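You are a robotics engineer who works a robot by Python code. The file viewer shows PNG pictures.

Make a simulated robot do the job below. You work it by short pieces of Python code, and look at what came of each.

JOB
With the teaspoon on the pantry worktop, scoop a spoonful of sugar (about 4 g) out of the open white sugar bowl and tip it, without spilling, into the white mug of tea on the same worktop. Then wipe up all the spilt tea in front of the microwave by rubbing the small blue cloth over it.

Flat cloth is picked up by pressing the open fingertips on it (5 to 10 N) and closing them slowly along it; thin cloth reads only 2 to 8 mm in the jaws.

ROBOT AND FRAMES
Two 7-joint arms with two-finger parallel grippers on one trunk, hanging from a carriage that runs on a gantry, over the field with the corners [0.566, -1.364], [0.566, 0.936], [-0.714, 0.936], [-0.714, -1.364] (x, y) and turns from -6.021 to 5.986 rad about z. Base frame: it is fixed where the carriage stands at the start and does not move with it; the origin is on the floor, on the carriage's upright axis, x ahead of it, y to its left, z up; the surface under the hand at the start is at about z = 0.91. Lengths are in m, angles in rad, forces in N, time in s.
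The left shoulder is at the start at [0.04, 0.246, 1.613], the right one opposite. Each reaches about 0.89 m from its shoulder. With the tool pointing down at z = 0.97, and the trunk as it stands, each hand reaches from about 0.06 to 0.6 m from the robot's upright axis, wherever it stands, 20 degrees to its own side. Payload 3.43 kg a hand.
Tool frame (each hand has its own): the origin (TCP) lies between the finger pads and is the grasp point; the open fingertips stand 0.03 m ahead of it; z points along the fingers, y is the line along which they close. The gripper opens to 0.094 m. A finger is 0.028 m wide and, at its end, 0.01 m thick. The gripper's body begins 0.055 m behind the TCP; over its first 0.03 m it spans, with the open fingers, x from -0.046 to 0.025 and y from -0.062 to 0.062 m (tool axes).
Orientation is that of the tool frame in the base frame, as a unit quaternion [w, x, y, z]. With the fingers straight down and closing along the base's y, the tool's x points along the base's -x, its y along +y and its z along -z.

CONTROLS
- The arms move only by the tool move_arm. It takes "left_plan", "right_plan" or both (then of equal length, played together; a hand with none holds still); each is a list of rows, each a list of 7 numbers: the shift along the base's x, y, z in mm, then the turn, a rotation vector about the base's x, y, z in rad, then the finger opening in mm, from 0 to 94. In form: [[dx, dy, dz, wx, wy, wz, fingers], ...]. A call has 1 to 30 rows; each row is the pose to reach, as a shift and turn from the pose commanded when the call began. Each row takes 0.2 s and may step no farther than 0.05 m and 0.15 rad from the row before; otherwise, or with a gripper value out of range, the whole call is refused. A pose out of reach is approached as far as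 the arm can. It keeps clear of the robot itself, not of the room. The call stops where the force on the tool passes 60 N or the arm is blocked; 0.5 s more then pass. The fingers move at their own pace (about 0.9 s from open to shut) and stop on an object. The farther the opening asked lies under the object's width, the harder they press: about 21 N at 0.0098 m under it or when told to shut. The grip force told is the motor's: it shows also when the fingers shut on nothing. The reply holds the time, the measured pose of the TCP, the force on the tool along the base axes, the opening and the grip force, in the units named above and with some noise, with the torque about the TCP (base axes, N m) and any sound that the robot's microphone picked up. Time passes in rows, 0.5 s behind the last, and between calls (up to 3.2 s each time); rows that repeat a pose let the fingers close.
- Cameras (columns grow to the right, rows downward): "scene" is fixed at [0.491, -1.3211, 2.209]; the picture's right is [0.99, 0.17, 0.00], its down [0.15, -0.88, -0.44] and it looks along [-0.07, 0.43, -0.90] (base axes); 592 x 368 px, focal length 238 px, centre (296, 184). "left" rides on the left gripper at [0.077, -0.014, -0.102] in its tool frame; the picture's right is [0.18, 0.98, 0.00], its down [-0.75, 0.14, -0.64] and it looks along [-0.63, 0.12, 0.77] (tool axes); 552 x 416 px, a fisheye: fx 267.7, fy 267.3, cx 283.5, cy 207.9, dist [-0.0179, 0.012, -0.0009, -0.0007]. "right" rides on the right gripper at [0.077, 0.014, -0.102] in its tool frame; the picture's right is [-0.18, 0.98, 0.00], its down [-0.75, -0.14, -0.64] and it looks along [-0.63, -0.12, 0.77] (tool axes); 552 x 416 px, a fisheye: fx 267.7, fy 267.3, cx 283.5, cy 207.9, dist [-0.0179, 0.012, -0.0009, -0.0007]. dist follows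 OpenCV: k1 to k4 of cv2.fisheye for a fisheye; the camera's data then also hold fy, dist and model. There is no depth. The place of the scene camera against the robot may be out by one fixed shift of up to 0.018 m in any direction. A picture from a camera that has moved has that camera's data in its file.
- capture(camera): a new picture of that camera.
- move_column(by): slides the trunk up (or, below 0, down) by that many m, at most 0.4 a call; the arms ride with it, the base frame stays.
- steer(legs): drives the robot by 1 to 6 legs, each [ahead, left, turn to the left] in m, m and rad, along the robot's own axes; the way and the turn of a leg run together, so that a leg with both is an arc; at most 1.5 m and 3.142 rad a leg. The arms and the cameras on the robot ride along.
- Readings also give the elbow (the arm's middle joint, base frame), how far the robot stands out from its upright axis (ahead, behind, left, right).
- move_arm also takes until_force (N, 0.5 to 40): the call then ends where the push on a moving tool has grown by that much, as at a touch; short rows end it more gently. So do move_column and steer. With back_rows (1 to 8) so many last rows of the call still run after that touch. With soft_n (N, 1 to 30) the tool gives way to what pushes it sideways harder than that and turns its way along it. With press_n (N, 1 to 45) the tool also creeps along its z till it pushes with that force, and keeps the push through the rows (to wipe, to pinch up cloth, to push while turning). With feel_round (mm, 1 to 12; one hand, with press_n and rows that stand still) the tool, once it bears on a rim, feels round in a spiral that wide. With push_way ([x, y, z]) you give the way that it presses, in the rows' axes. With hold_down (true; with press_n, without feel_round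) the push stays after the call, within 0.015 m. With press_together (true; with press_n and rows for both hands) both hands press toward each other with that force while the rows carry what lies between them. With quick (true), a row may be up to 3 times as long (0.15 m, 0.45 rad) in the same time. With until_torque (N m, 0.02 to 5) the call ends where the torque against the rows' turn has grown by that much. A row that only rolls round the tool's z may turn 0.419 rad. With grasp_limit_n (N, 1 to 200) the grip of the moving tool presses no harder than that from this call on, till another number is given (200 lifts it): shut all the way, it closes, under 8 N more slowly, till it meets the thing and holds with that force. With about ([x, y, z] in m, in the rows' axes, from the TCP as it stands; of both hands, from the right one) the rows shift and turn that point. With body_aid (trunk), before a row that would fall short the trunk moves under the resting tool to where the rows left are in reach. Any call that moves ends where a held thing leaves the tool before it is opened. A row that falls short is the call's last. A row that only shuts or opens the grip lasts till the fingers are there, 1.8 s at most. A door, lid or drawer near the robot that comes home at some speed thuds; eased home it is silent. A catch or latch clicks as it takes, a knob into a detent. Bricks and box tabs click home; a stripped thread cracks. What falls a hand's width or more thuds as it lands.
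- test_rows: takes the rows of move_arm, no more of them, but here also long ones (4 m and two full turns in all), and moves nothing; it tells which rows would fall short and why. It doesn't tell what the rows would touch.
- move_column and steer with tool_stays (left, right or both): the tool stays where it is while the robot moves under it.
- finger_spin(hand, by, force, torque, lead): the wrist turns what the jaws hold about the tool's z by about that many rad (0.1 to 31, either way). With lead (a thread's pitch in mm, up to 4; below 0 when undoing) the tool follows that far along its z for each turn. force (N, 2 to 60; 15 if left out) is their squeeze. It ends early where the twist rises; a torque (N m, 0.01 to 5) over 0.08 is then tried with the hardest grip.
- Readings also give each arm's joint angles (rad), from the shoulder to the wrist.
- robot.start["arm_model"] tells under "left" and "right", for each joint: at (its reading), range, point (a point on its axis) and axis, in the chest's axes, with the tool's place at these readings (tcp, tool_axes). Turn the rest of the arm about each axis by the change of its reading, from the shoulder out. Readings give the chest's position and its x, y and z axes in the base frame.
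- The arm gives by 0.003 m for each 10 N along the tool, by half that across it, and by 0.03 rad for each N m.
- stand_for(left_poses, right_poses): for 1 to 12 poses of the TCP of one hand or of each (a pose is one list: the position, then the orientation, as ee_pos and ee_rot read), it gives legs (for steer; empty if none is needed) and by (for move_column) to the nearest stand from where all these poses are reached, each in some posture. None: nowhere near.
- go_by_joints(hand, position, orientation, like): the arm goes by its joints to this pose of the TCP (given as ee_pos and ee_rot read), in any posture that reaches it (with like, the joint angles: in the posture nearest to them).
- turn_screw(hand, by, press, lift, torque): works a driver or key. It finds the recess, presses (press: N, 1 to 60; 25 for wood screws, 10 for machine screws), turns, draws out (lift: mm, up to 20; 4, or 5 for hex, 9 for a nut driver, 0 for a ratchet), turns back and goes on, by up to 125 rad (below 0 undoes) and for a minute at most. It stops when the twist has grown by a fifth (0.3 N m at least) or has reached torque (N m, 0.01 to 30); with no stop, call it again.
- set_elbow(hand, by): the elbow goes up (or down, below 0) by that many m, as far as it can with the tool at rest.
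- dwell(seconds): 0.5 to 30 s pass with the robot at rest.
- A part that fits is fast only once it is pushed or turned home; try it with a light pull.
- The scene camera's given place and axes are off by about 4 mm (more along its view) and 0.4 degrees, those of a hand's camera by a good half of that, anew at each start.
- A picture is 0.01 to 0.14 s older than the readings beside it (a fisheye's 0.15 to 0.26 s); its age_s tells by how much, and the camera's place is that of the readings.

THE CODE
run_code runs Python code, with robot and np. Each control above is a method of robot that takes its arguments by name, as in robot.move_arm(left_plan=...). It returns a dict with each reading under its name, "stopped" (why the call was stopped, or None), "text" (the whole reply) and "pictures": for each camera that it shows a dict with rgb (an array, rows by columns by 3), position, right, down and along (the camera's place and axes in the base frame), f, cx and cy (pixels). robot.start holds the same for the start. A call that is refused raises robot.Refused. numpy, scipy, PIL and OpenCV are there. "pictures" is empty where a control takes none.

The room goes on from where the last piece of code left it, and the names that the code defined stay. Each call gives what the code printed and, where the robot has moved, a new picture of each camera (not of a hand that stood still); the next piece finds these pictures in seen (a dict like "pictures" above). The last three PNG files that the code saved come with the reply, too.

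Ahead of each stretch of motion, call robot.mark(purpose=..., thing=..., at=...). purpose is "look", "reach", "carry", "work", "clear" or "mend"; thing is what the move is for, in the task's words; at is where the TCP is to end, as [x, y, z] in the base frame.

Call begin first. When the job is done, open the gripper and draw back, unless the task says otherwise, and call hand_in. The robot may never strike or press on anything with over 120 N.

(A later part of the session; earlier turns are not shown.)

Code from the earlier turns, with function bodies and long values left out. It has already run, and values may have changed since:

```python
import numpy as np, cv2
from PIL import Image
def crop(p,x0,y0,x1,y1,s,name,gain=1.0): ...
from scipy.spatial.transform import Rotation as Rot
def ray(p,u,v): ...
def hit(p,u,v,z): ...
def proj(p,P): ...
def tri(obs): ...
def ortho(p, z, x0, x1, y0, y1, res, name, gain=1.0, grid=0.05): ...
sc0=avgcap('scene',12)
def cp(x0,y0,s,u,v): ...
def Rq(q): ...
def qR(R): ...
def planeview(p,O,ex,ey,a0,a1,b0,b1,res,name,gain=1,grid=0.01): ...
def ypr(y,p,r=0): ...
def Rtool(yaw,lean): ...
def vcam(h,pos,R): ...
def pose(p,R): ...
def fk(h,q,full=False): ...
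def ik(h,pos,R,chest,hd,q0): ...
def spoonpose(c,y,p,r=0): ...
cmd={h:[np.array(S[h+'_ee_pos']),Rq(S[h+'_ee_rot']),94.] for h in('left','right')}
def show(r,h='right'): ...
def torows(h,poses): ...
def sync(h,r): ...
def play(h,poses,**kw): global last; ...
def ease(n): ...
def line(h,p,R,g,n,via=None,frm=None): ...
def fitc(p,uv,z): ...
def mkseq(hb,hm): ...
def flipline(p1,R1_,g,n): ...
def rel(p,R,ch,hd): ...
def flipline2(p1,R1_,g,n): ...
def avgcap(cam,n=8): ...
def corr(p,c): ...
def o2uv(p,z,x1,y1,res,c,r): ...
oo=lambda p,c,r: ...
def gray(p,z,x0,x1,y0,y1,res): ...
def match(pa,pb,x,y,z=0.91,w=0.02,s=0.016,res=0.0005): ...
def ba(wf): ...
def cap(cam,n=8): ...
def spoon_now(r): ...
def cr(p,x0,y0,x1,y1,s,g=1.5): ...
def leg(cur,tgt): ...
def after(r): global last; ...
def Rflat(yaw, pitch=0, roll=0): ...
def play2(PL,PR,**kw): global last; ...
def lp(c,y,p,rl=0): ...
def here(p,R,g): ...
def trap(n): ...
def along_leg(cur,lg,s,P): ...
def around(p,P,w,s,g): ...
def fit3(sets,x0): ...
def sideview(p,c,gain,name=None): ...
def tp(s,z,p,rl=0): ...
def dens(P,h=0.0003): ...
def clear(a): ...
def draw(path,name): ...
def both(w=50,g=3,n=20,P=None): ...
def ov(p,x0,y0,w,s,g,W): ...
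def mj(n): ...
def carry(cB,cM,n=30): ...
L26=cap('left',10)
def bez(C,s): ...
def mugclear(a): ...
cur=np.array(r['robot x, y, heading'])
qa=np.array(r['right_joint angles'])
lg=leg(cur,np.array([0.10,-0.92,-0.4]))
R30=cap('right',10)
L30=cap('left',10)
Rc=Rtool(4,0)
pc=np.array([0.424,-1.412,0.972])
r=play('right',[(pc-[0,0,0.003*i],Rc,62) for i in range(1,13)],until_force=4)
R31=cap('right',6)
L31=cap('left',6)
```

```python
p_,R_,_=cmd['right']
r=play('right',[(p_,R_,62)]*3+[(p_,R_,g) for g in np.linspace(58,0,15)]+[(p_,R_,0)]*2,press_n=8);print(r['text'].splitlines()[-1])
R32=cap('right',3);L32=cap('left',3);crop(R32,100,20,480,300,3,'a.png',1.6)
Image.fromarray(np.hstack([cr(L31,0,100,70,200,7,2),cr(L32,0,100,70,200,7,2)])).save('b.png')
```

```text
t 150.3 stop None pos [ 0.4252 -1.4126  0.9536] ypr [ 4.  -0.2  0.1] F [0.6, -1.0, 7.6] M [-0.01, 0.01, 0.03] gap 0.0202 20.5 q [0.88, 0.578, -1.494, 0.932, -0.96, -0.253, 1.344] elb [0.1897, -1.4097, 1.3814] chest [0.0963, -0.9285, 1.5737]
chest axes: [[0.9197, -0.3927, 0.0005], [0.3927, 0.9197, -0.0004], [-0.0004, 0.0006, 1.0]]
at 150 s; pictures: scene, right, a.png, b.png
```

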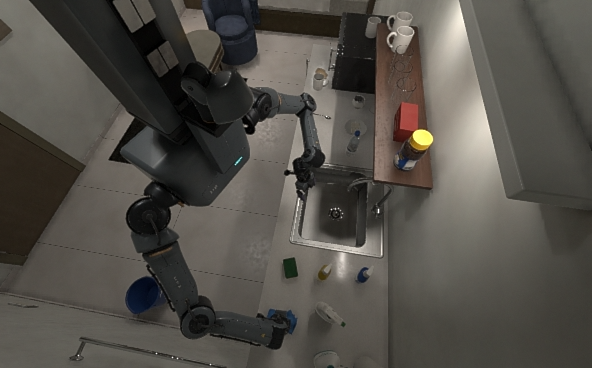

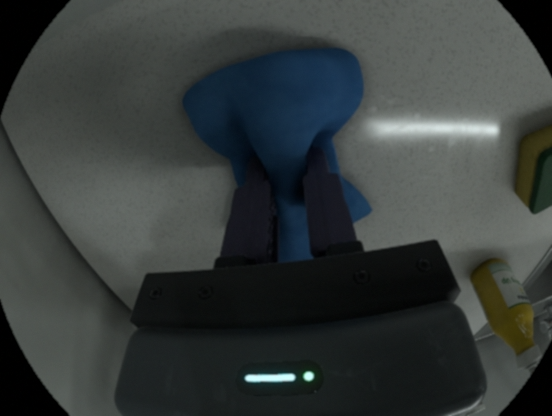

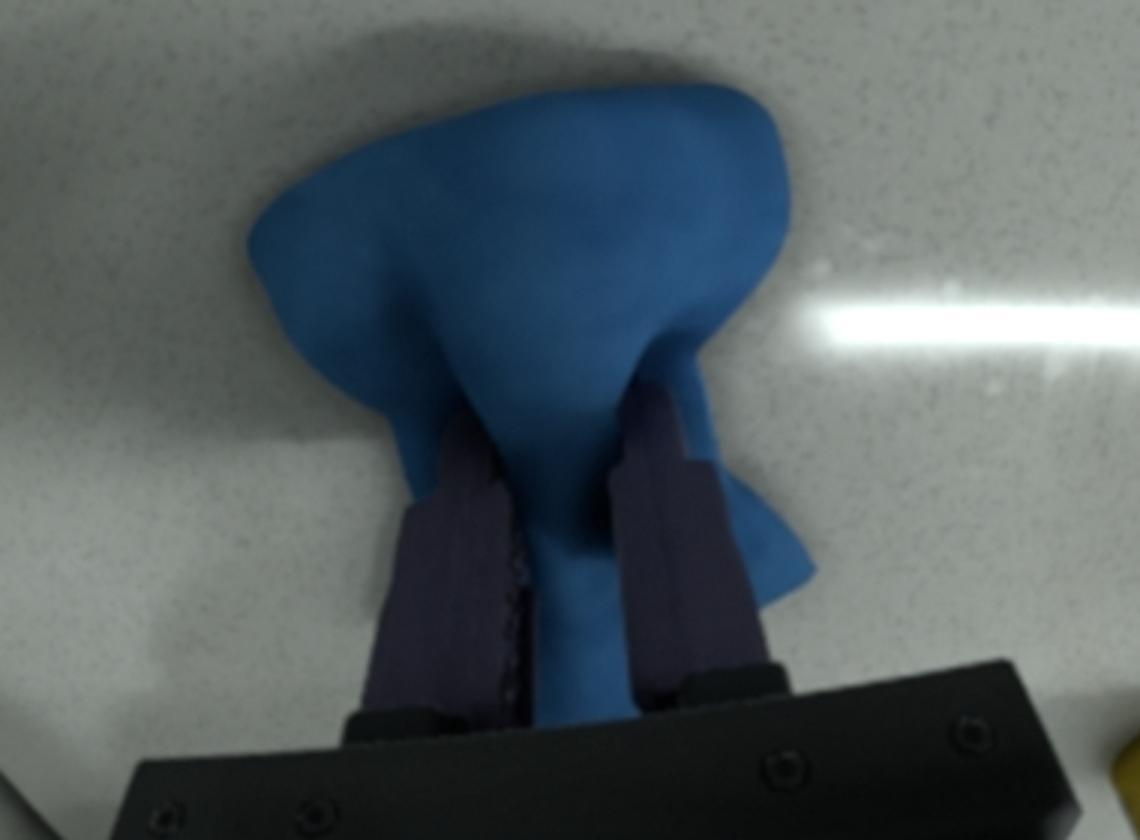

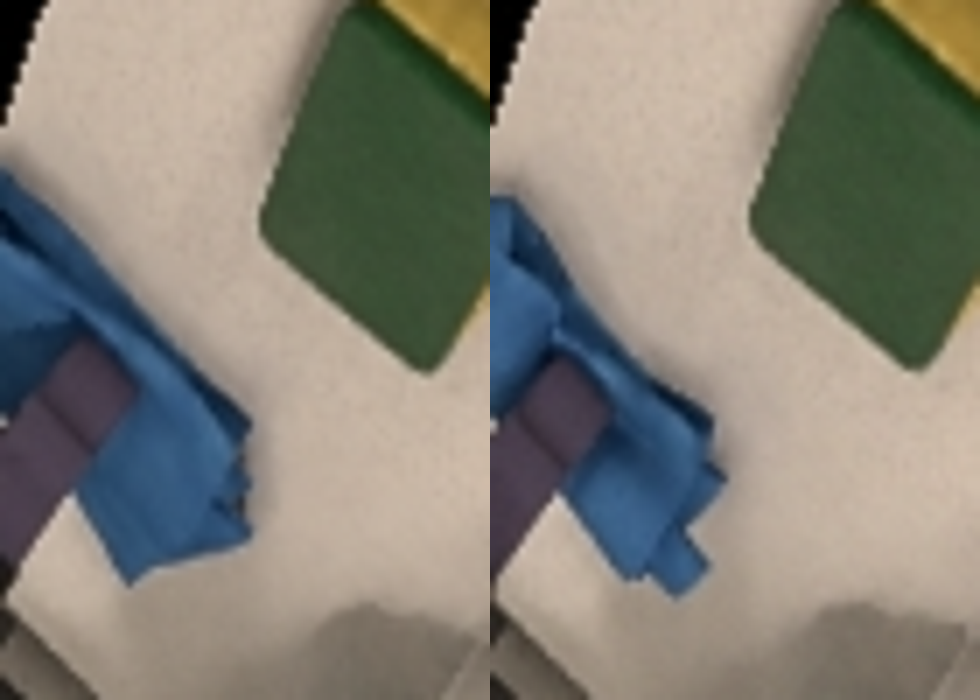

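```python
pcl=cmd['right'][0].copy()
robot.mark(purpose='carry',thing='blue cloth to the spilt tea',at=[0.405,0.39,0.955])
r=play('right',line('right',pcl+[0,0,0.08],Rc,0,9))
R33=cap('right',2);L33=cap('left',2);s33=avgcap('scene',2);crop(R33,100,20,480,300,3,'a.png',1.6)
Image.fromarray(np.hstack([cr(L33,0,100,70,200,7,2),cr(s33,245,285,315,355,10,1.6)])).save('b.png')
```

```text
t 152.6 stop None pos [ 0.4243 -1.4122  1.03  ] ypr [4.1 0.3 0. ] F [-1.0, -0.7, 0.2] M [0.06, -0.02, 0.05] gap 0.0196 19.2 q [0.949, 0.716, -1.419, 1.218, -1.148, -0.332, 1.491] elb [0.1647, -1.4407, 1.4186] chest [0.0961, -0.9281, 1.5737]
at 153 s; pictures: scene, right, a.png, b.png
```

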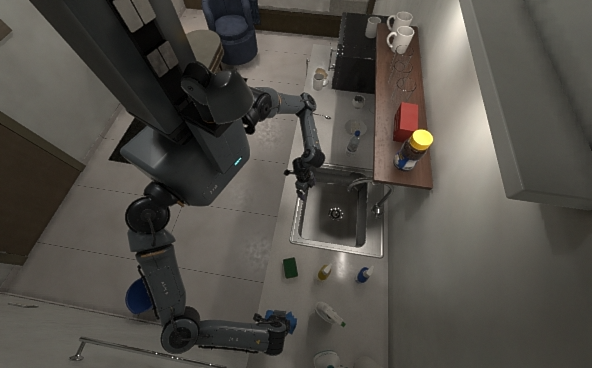

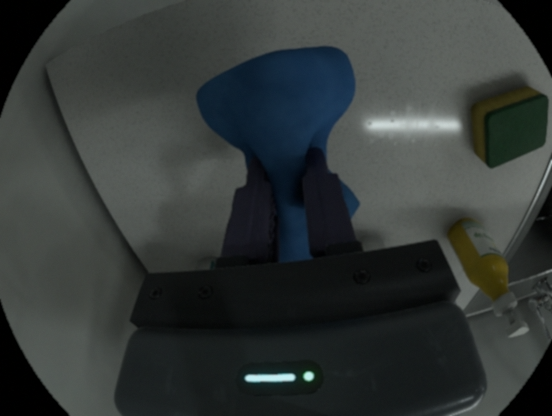

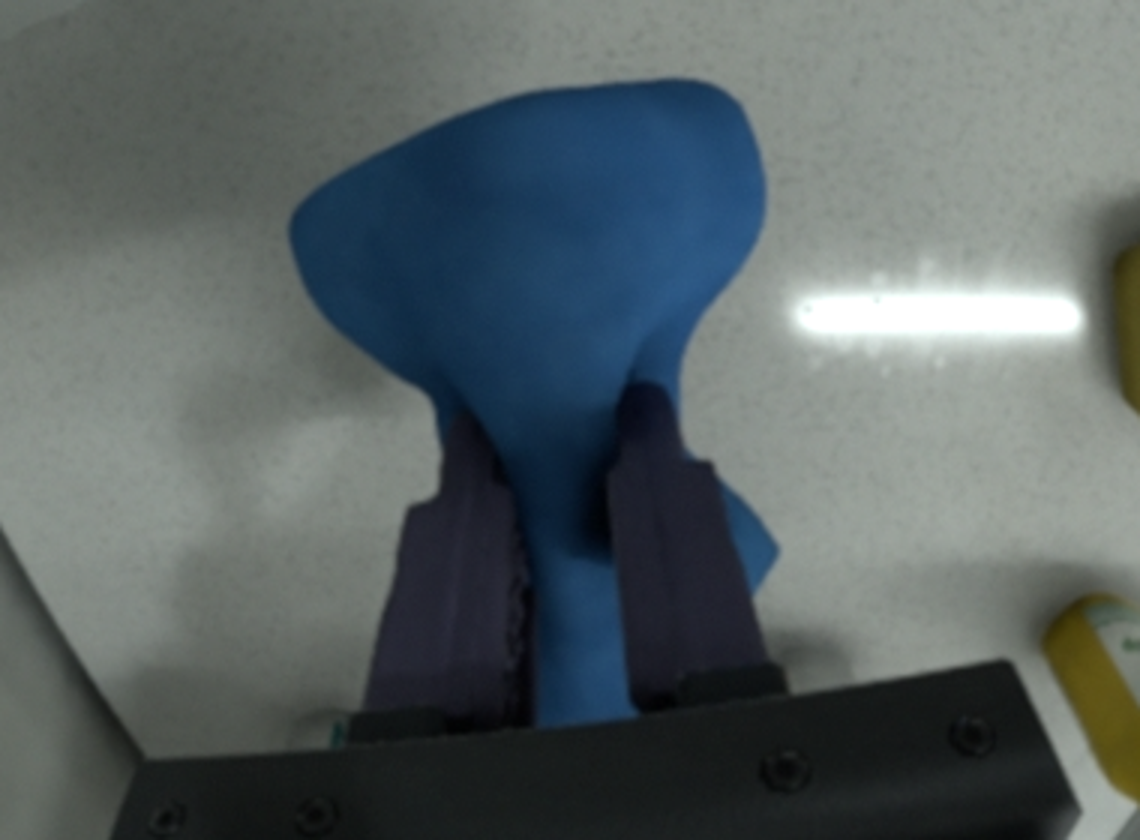

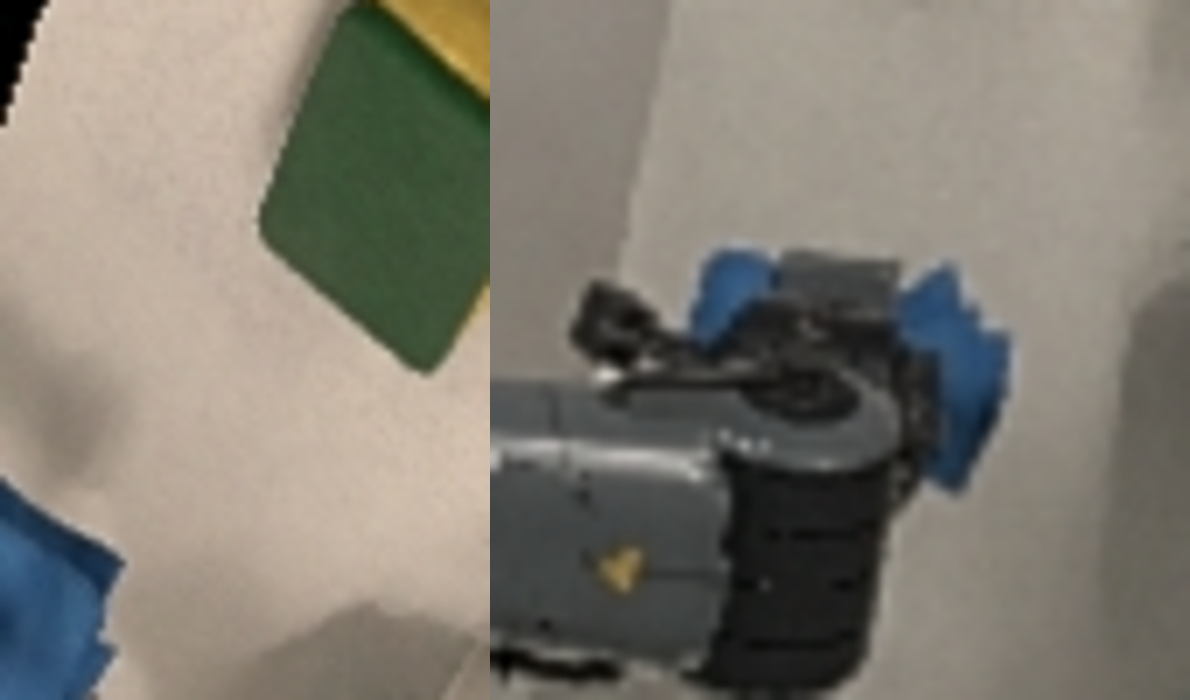

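```python
stC=np.array(r['robot x, y, heading'])
ch=np.array(r['chest position']);hd=np.rad2deg(stC[2]);Zc=ypr(hd,0)
P=line('right',ch*[1,1,0]+Zc.apply([0.34,-0.12,1.11]),Rtool(hd,5),0,12)
t=robot.test_rows(right_plan=torows('right',P))['text'];print(t)
if 'every row' in t:
    r=play('right',P)
    mid=np.array([-0.01,-0.60,0.0]);l1=leg(stC,mid);l2=leg(mid,np.array([-0.01,0.43,0.0]))
    print([along_leg(stC,l1,s,r['right_ee_pos']).round(2) for s in(0.5,1)],[along_leg(stC,l1,s,r['left_ee_pos']).round(2) for s in(0.5,1)],r['stands out'])
    if not r['stopped'] and r['stands out'][0]<0.43:
        r=after(robot.steer(legs=[l1,l2]))
```

```text
every row is in reach
t 155.5 stop None pos [ 0.3607 -1.169   1.1057] ypr [-22.7  -4.7   0. ] F [-0.2, 0.5, -0.4] M [-0.01, -0.02, 0.2] gap 0.0198 18.8 q [1.14, 0.55, -1.756, 1.967, -1.307, -0.574, 2.946] elb [0.2331, -1.414, 1.4376] chest [0.0961, -0.9282, 1.5736]
[array([ 0.37, -0.94,  1.11]), array([ 0.33, -0.72,  1.11])] [array([ 0.38, -0.57,  1.12]), array([ 0.27, -0.35,  1.12])] [0.419, 0.094, 0.59, 0.466]
t 162.8 stop None pos [0.3404 0.2972 1.1055] ypr [-0.9 -4.5  0.2] F [-0.6, 0.3, -1.1] M [0.0, 0.01, -0.06] gap 0.0198 18.7 q [1.138, 0.55, -1.754, 1.967, -1.307, -0.574, 2.951] elb [0.3112, 0.0195, 1.4414] chest [0.0057, 0.4194, 1.5725]
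left [0.2888, 0.6653, 1.1187] [0.1069, 0.9259, 1.3635] base [0.0057, 0.4166, -0.016] out [0.42, 0.094, 0.59, 0.466] trunk [-0.725, 0.056]
at 163 s; pictures: scene, right, left
```

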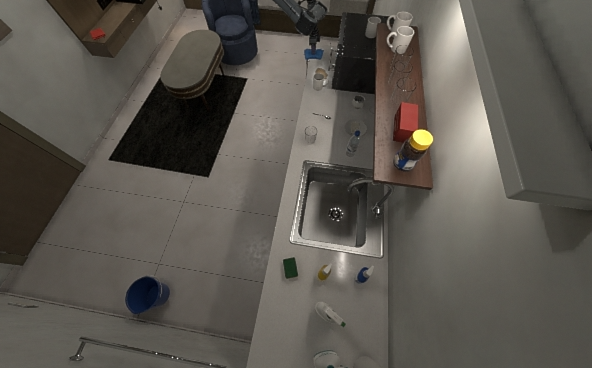

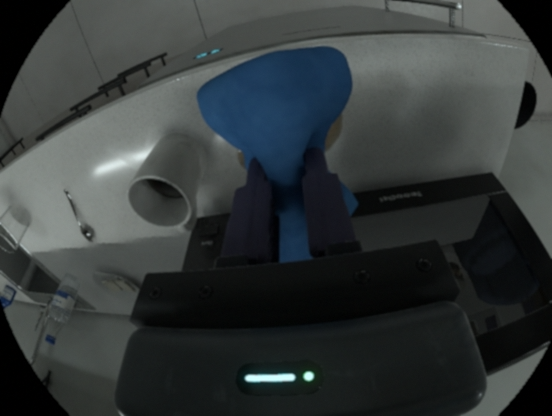

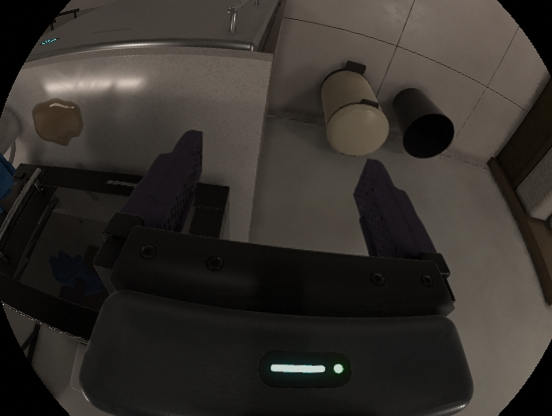

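```python
L34=cap('left',8);R34=cap('right',4)
ortho(L34,0.91,0.28,0.56,0.08,0.52,0.0004,'a.png',2.0,0.02)
ortho(R34,1.003,0.28,0.56,0.04,0.48,0.0004,'b.png',1.6,0.02)
Rw=Rtool(0,12)
def wp(x,y,z=0.9235,R=None):
    R=R or Rw;return np.array([x,y,z])-R.apply([0,0,0.03]),R,0
P=line('right',wp(0.41,0.385,0.96)[0],Rw,0,9)
TT=P+[wp(0.41,0.385),wp(0.41,0.32),wp(0.41,0.245),wp(0.425,0.245),wp(0.425,0.37),wp(0.385,0.37),wp(0.385,0.245)]
print(robot.test_rows(right_plan=torows('right',TT))['text'])
q=np.array(r['right_joint angles'])
for a in TT[::2]:
    q,er,PP=ik('right',a[0],a[1],np.array(r['chest position']),r['robot x, y, heading'][2],q);print(q.round(2),round(er,4),PP[3].round(2),PP[4].round(2),PP[5].round(2),(a[0]+a[1].apply([-0.046,0,-0.055])).round(3))
```

```text
every row is in reach
[ 1.13  0.53 -1.76  1.94 -1.29 -0.59  2.93] 0.0 [0.31 0.02 1.43] [0.36 0.29 1.36] [0.33 0.3  1.29] [0.385 0.302 1.157]
[ 1.09  0.46 -1.78  1.82 -1.22 -0.63  2.87] 0.0 [0.32 0.05 1.42] [0.37 0.31 1.33] [0.34 0.32 1.26] [0.398 0.322 1.132]
[ 1.06  0.37 -1.81  1.66 -1.11 -0.66  2.78] 0.0 [0.32 0.07 1.41] [0.38 0.33 1.29] [0.35 0.35 1.23] [0.414 0.347 1.1  ]
[ 1.03  0.28 -1.85  1.51 -1.   -0.67  2.69] 0.0 [0.32 0.1  1.39] [0.39 0.35 1.26] [0.36 0.37 1.19] [0.429 0.371 1.071]
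[ 1.    0.22 -1.87  1.4  -0.94 -0.66  2.64] 0.0 [0.32 0.12 1.38] [0.39 0.36 1.24] [0.36 0.39 1.18] [0.437 0.385 1.053]
[ 0.99  0.34 -1.96  1.41 -0.76 -0.62  2.5 ] 0.0 [0.31 0.08 1.38] [0.39 0.29 1.21] [0.36 0.32 1.14] [0.437 0.32  1.016]
[ 1.03  0.5  -2.01  1.45 -0.66 -0.55  2.39] 0.0 [0.3  0.03 1.4 ] [0.39 0.22 1.21] [0.38 0.25 1.14] [0.452 0.245 1.016]
[ 0.94  0.24 -1.93  1.39 -0.82 -0.69  2.58] 0.0 [0.31 0.12 1.37] [0.37 0.34 1.21] [0.34 0.37 1.14] [0.412 0.37  1.016]
at 163 s; pictures: scene, a.png, b.png
```

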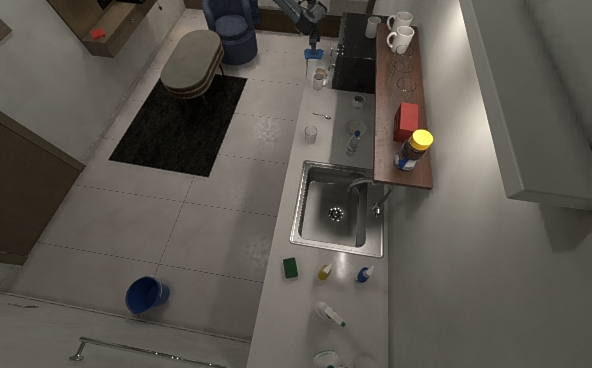

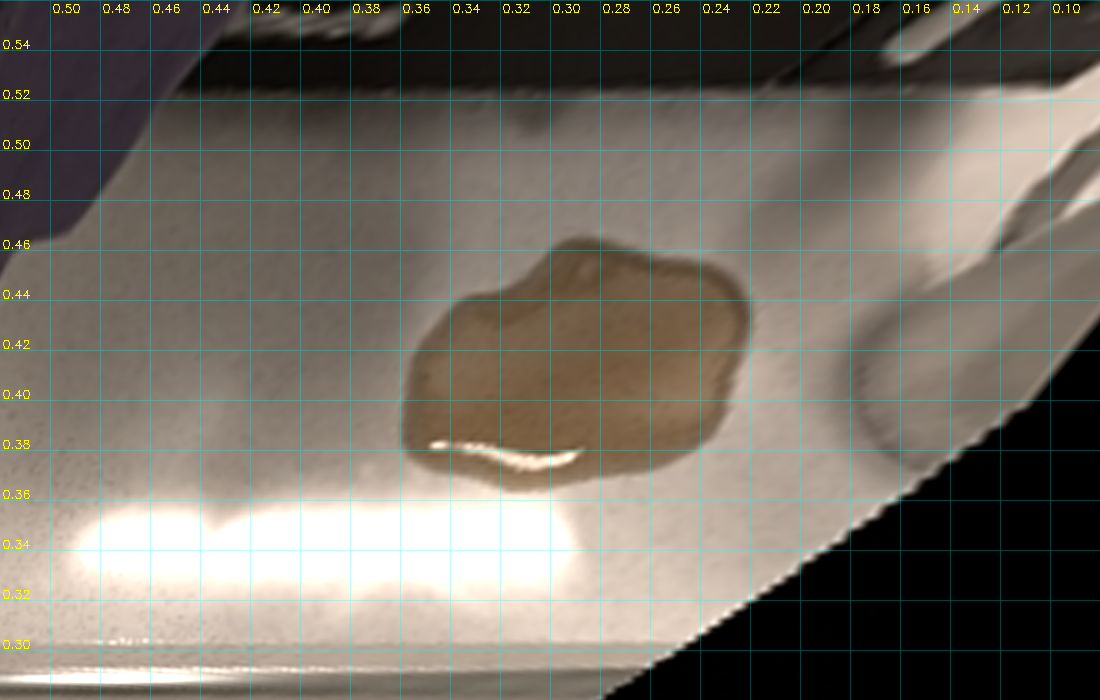

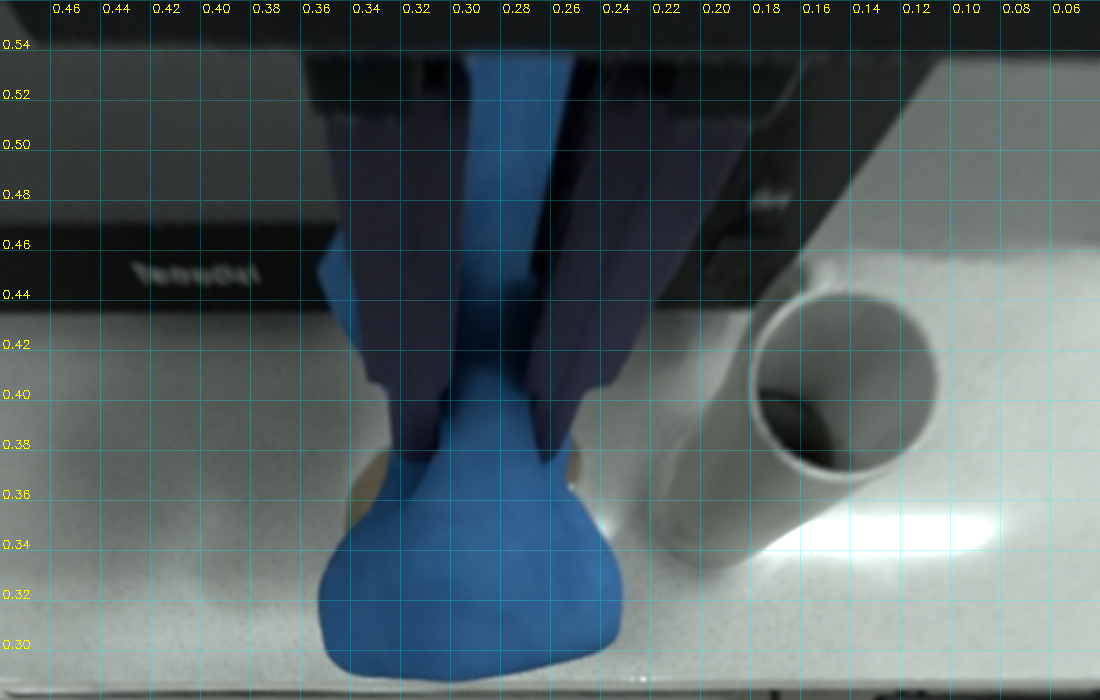

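```python
d=ray(L26,*cp(160,0,4.5,1062,857));print('handle top',L26['position']+d*(0.463-L26['position'][0])/d[0])
Rw=Rtool(0,10)
a=wp(0.408,0.247,0.95)
P=line('right',a[0],Rw,0,10,via=[0.375,0.275,1.01])
t=robot.test_rows(right_plan=torows('right',P))['text'];print(t)
def links(r):
    T,M,PP=fk('right',np.array(r['right_joint angles']),True);W=np.array(r['chest position'])+ypr(np.rad2deg(r['robot x, y, heading'][2]),0).apply(PP);print('j5',W[4].round(3),'j6',W[5].round(3),'out',r['stands out'])
if 'every row' in t:
    r=play('right',P);links(r)
    robot.mark(purpose='work',thing='wipe up the spilt tea with the blue cloth',at=wp(0.408,0.39)[0].tolist())
    r=play('right',[wp(0.408,0.247,0.95-0.003*i) for i in range(1,11)],until_force=4);links(r)
L35=cap('left',3);R35=cap('right',3);s35=avgcap('scene',3)
crop(L35,0,50,160,260,5,'a.png',2.2);crop(s35,290,20,360,110,10,'b.png',1.6)
```

```text
handle top [0.463  0.2543 1.1512]
every row is in reach
t 165.0 stop None pos [0.4046 0.2478 0.9796] ypr [ -0.2 -10.   -0.2] F [-0.2, -0.6, 0.1] M [0.01, 0.02, -0.08] gap 0.0198 18.7 q [0.99, 0.574, -1.862, 1.562, -0.803, -0.607, 2.395] elb [0.2855, 0.0129, 1.3995] chest [0.0058, 0.4197, 1.5725]
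j5 [0.391 0.218 1.236] j6 [0.37  0.248 1.167] out [0.453, 0.094, 0.59, 0.484]
t 167.5 stop stopped in row 9 (right hand): the force on the tool changed by as much as was asked; the commanded pose now lies on the row's line, as far along as the tool got pos [0.4041 0.2476 0.9599] ypr [ -0.2 -10.   -0.2] F [-0.6, 0.1, 2.0] M [0.08, 0.04, -0.1] gap 0.0198 18.8 q [0.97, 0.545, -1.892, 1.496, -0.745, -0.586, 2.361] elb [0.2868, 0.0181, 1.3949] chest [0.0051, 0.4212, 1.5735]
j5 [0.388 0.219 1.217] j6 [0.369 0.249 1.147] out [0.45, 0.094, 0.59, 0.476]
at 167 s; pictures: scene, right, a.png, b.png
```

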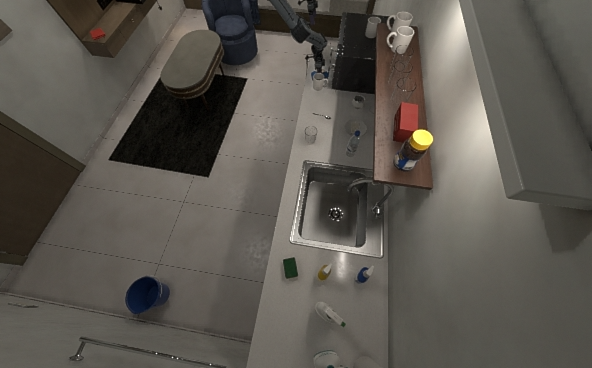

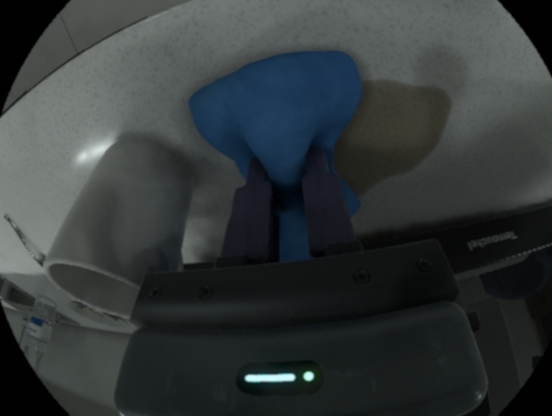

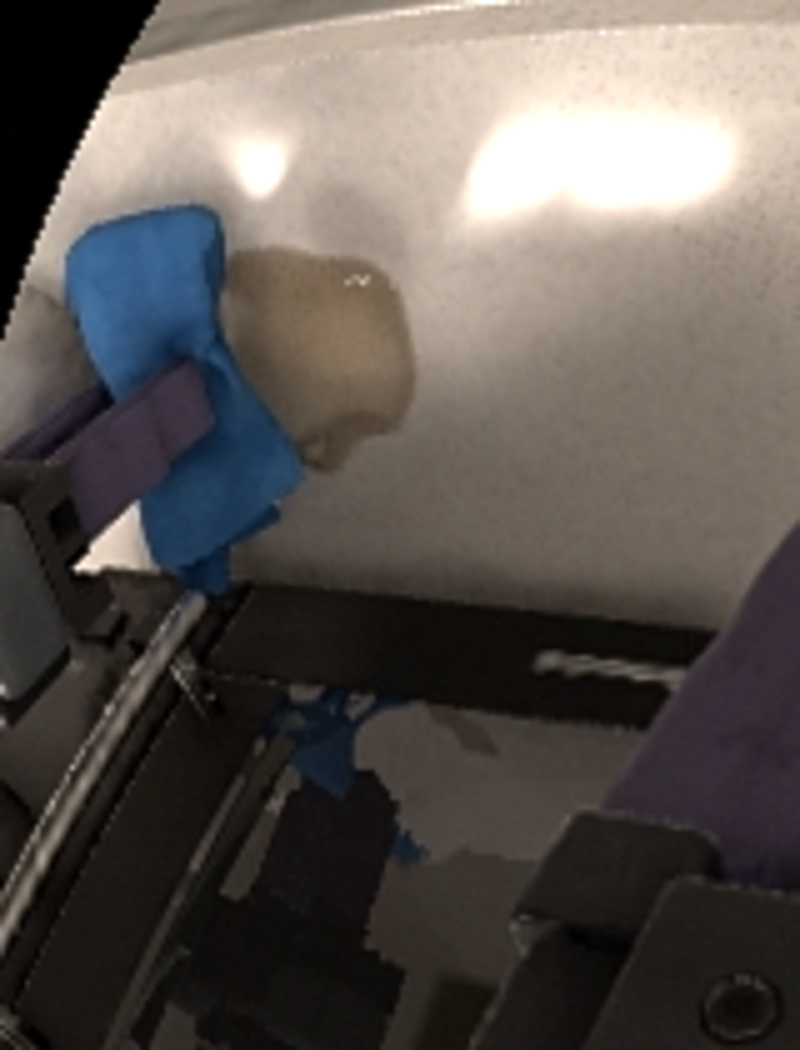

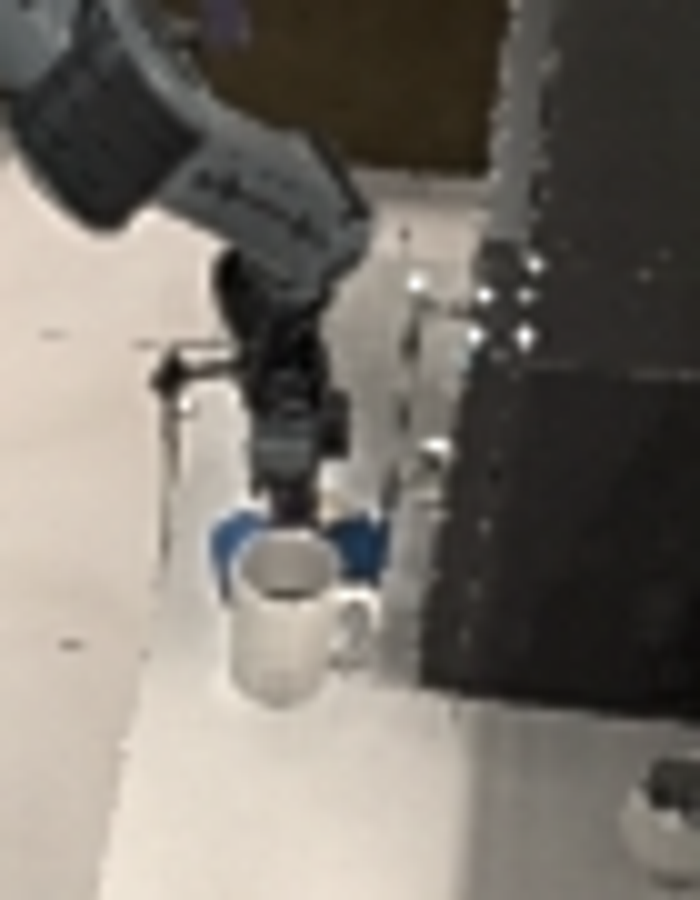

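```python
p_,R_,_=cmd['right']
P=[(p_,R_,0)]*2+line('right',p_+[0,0.165,0],R_,0,22)
r=play('right',P,press_n=6,push_way=[0,0,-1]);print(r['text'].splitlines()[-1])
L36=cap('left',3);R36=cap('right',3);s36=avgcap('scene',3)
crop(L36,0,50,160,260,5,'a.png',2.2);crop(s36,300,50,345,100,16,'c.png',1.4)
ortho(R36,0.91,0.28,0.56,0.08,0.52,0.0004,'b.png',1.8,0.02)
```

```text
t 172.6 stop None pos [0.4055 0.4093 0.9569] ypr [ -0.  -10.1  -0.9] F [-0.1, -3.4, 6.2] M [-0.24, 0.05, -0.04] gap 0.0197 18.7 q [0.867, 0.134, -1.742, 1.197, -0.922, -0.693, 2.463] elb [0.2978, 0.1547, 1.3465] chest [0.0052, 0.421, 1.5735]
chest axes: [[0.9999, -0.0152, 0.0003], [0.0152, 0.9999, -0.0004], [-0.0003, 0.0004, 1.0]]
at 173 s; pictures: scene, right, a.png, c.png, b.png
```

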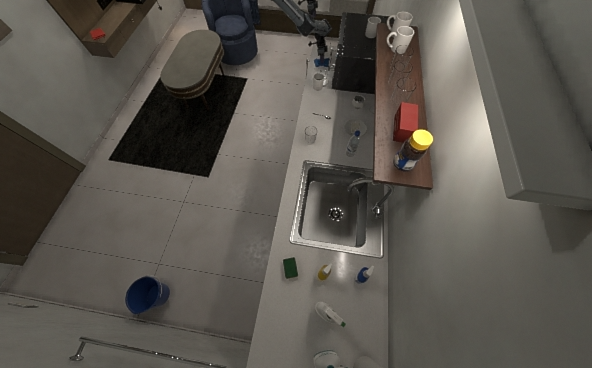

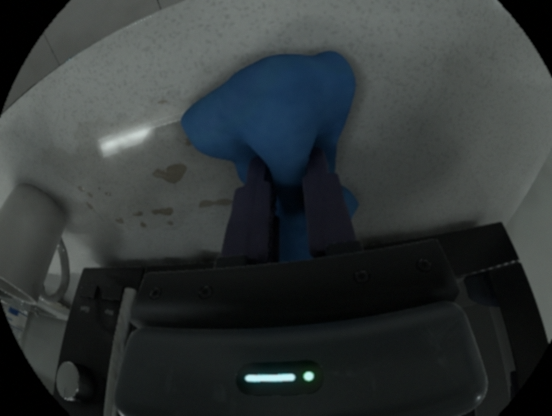

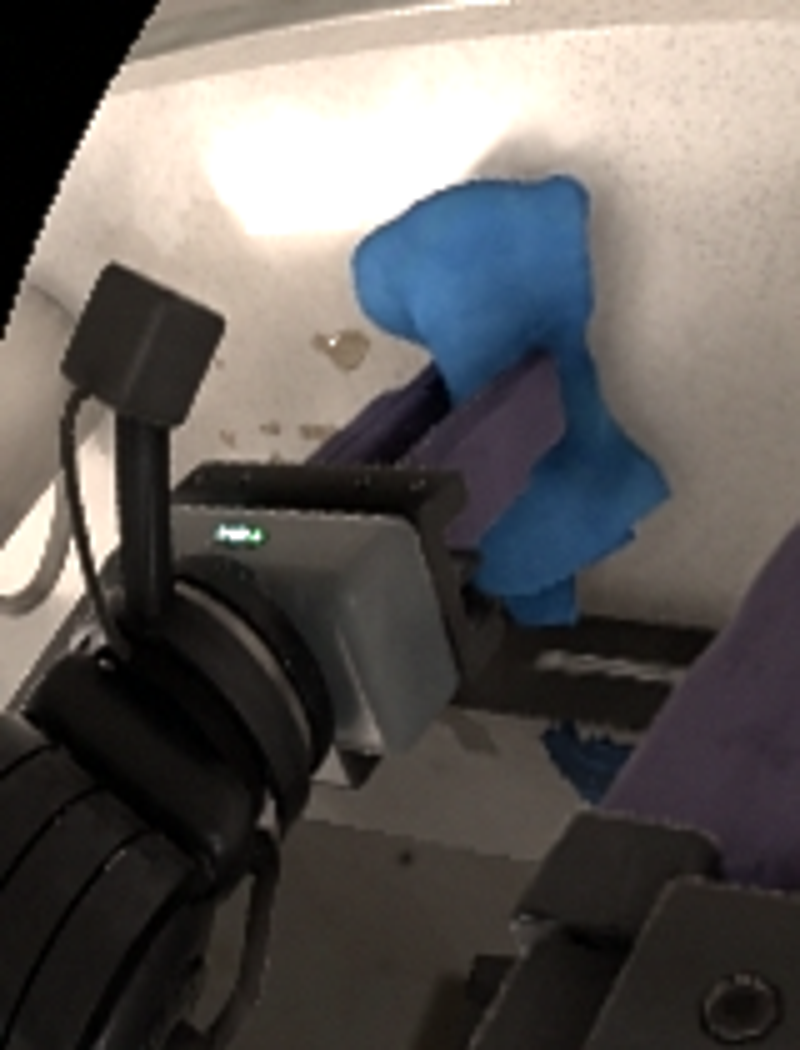

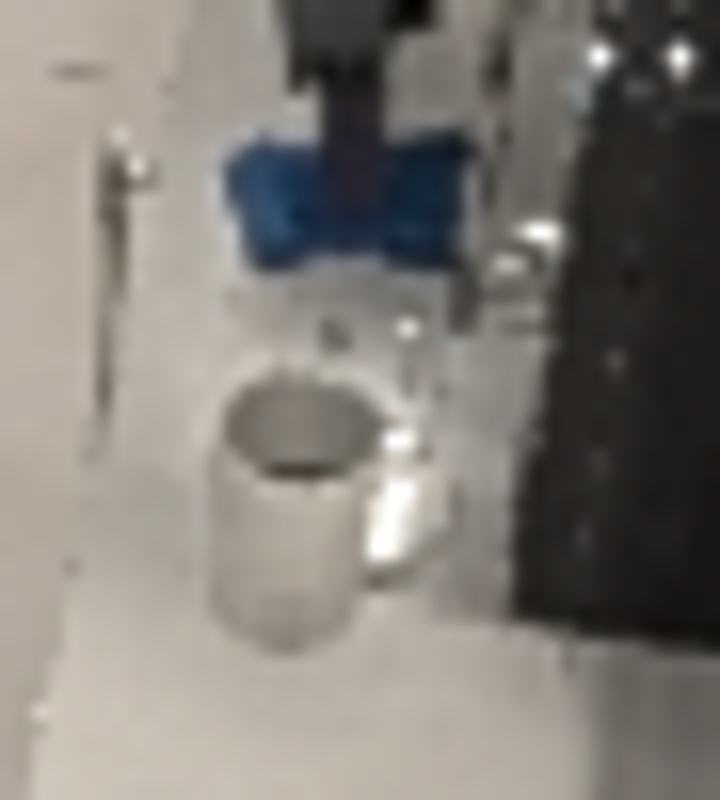

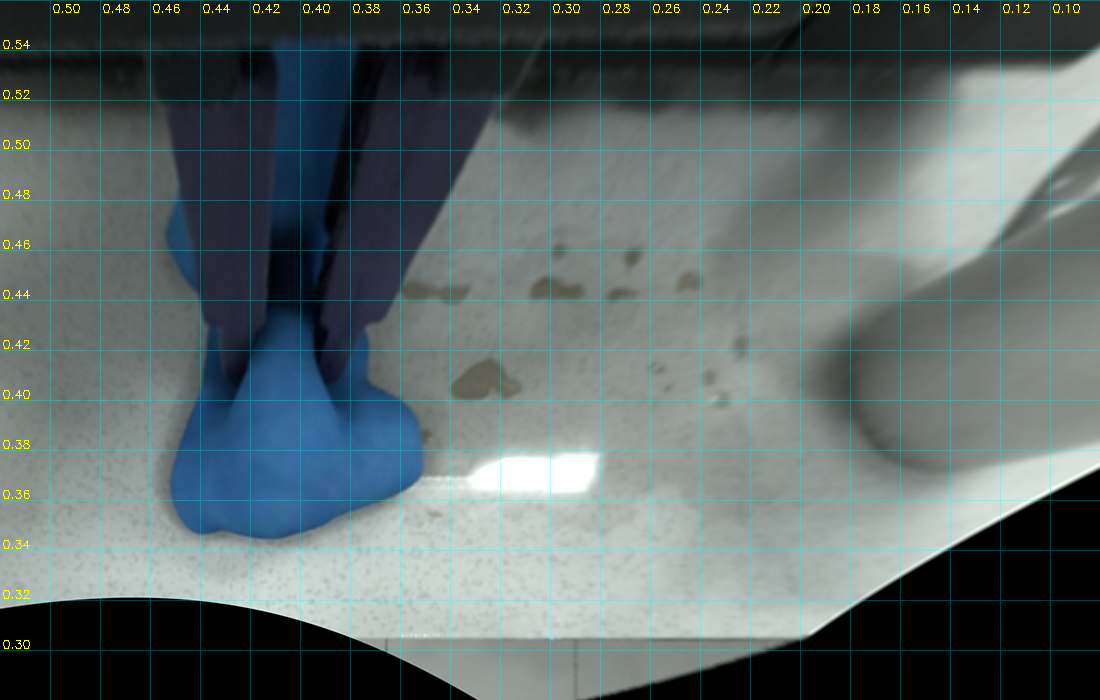

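```python
def poly_rows(pts,n,z,R):
    pts=np.array(pts,float)
    for k in range(2): pts=np.vstack([pts[:1]]+[[0.88*a+0.12*b,0.12*a+0.88*b] for a,b in zip(pts[:-1],pts[1:])]+[pts[-1:]])
    L=np.r_[0,np.cumsum(np.linalg.norm(np.diff(pts,axis=0),axis=1))]
    return [(np.array([np.interp(s*L[-1],L,pts[:,0]),np.interp(s*L[-1],L,pts[:,1]),z]),R,0) for s in trap(n)]
p_=cmd['right'][0]+[0,0.002,0];cmd['right'][0]=p_;cmd['right'][1]=Rw
P=poly_rows([p_[:2],[0.419,0.395],[0.419,0.243],[0.405,0.243]],22,p_[2],Rw)
r=play('right',P,press_n=6,push_way=[0,0,-1])
if not r['stopped']:
    p_=cmd['right'][0];cmd['right'][1]=Rw
    P=poly_rows([p_[:2],[0.386,0.245],[0.388,0.40],[0.402,0.445]],24,p_[2],Rw)
    r=play('right',P,press_n=6,push_way=[0,0,-1])
L37=cap('left',3);R37=cap('right',4)
crop(L37,0,50,160,260,5,'a.png',1.9)
ortho(R37,0.91,0.28,0.56,0.08,0.52,0.0004,'b.png',1.8,0.02)
```

```text
t 177.4 stop None pos [0.4073 0.2451 0.9555] ypr [ -0.1 -10.4  -0.1] F [3.9, 0.8, 6.2] M [0.09, -0.08, -0.08] gap 0.0195 18.2 q [0.873, 0.574, -1.752, 1.477, -0.756, -0.635, 2.25] elb [0.2683, 0.0117, 1.3751] chest [0.0055, 0.4212, 1.5735]
t 182.6 stop None pos [0.3976 0.4418 0.9555] ypr [  0.1 -10.   -0.6] F [-0.6, -3.3, 5.4] M [-0.17, 0.03, -0.09] gap 0.0197 18.5 q [0.768, 0.072, -1.593, 1.122, -0.93, -0.799, 2.342] elb [0.2768, 0.1771, 1.3297] chest [0.0051, 0.4211, 1.5735]
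at 183 s; pictures: scene, right, a.png, b.png
```

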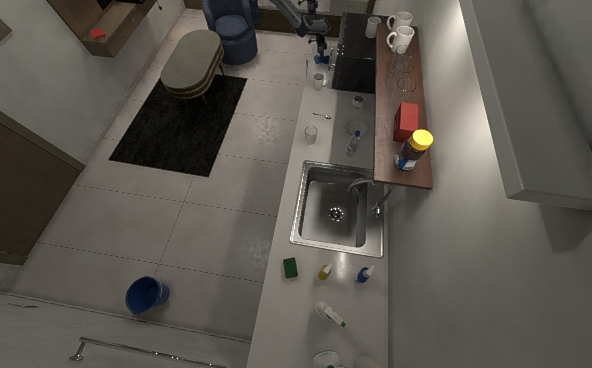

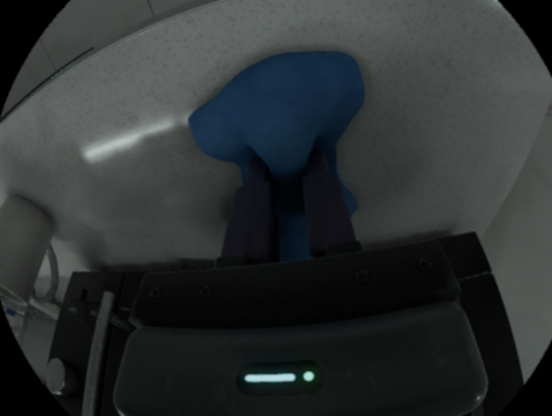

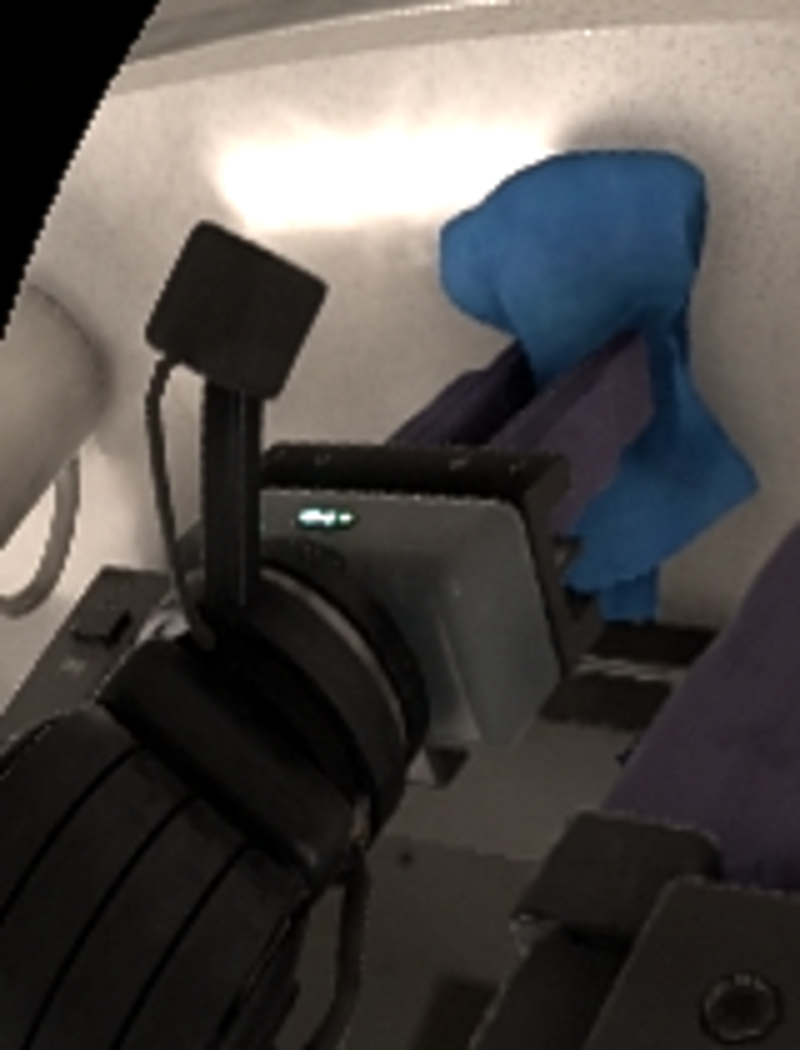

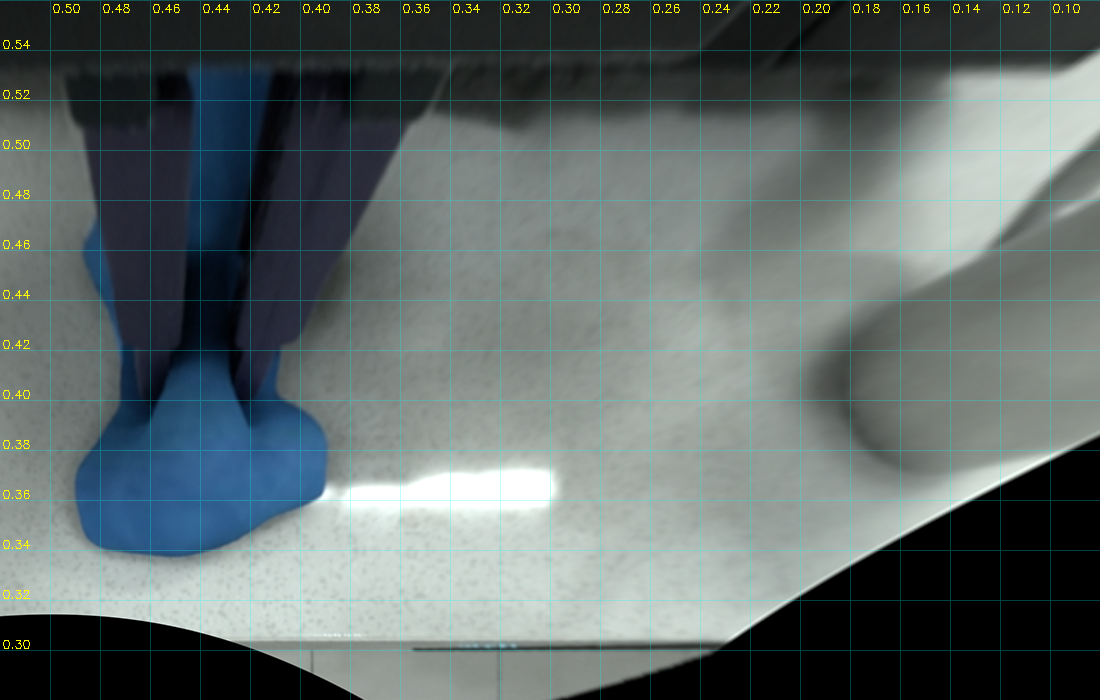

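```python
robot.mark(purpose='carry',thing='blue cloth back to its place',at=pcl.tolist())
p_=cmd['right'][0]
P=line('right',[0.345,0.33,1.11],Rtool(0,5),0,11,via=p_+[-0.01,0,0.11])
t=robot.test_rows(right_plan=torows('right',P))['text'];print(t)
if 'every row' in t: r=play('right',P)
L38=cap('left',12);R38=cap('right',6);s38=avgcap('scene',8)
ortho(L38,0.91,0.28,0.56,0.1,0.58,0.0004,'a.png',1.8,0)
def chroma(p):
    q=dict(p);g=cv2.GaussianBlur(p['rgb'].astype(np.float32),(0,0),0.7);c=(g[...,0]-g[...,2])/(g.sum(2)+10);c=c-np.median(c[90:160,90:140]);q['rgb']=np.dstack([np.clip(100+c*1500,0,255)]*3);return q
Image.fromarray(np.vstack([ortho(chroma(p),0.91,0.28,0.56,0.1,0.58,0.0006,'b.png',1,0) for p in(L34,L38)])).save('b.png')
Image.fromarray(np.hstack([cr(sc0,300,50,345,100,14,1.4),cr(s38,300,50,345,100,14,1.4)])).save('c.png')
```

```text
every row is in reach
t 185.2 stop None pos [0.3456 0.3306 1.1089] ypr [-0.3 -5.2  0.7] F [0.2, 0.8, -0.3] M [0.03, -0.01, -0.03] gap 0.0197 18.8 q [1.082, 0.463, -1.677, 1.913, -1.375, -0.606, 2.974] elb [0.3182, 0.0487, 1.4242] chest [0.005, 0.4212, 1.5731]
at 185 s; pictures: scene, right, a.png, b.png, c.png
```

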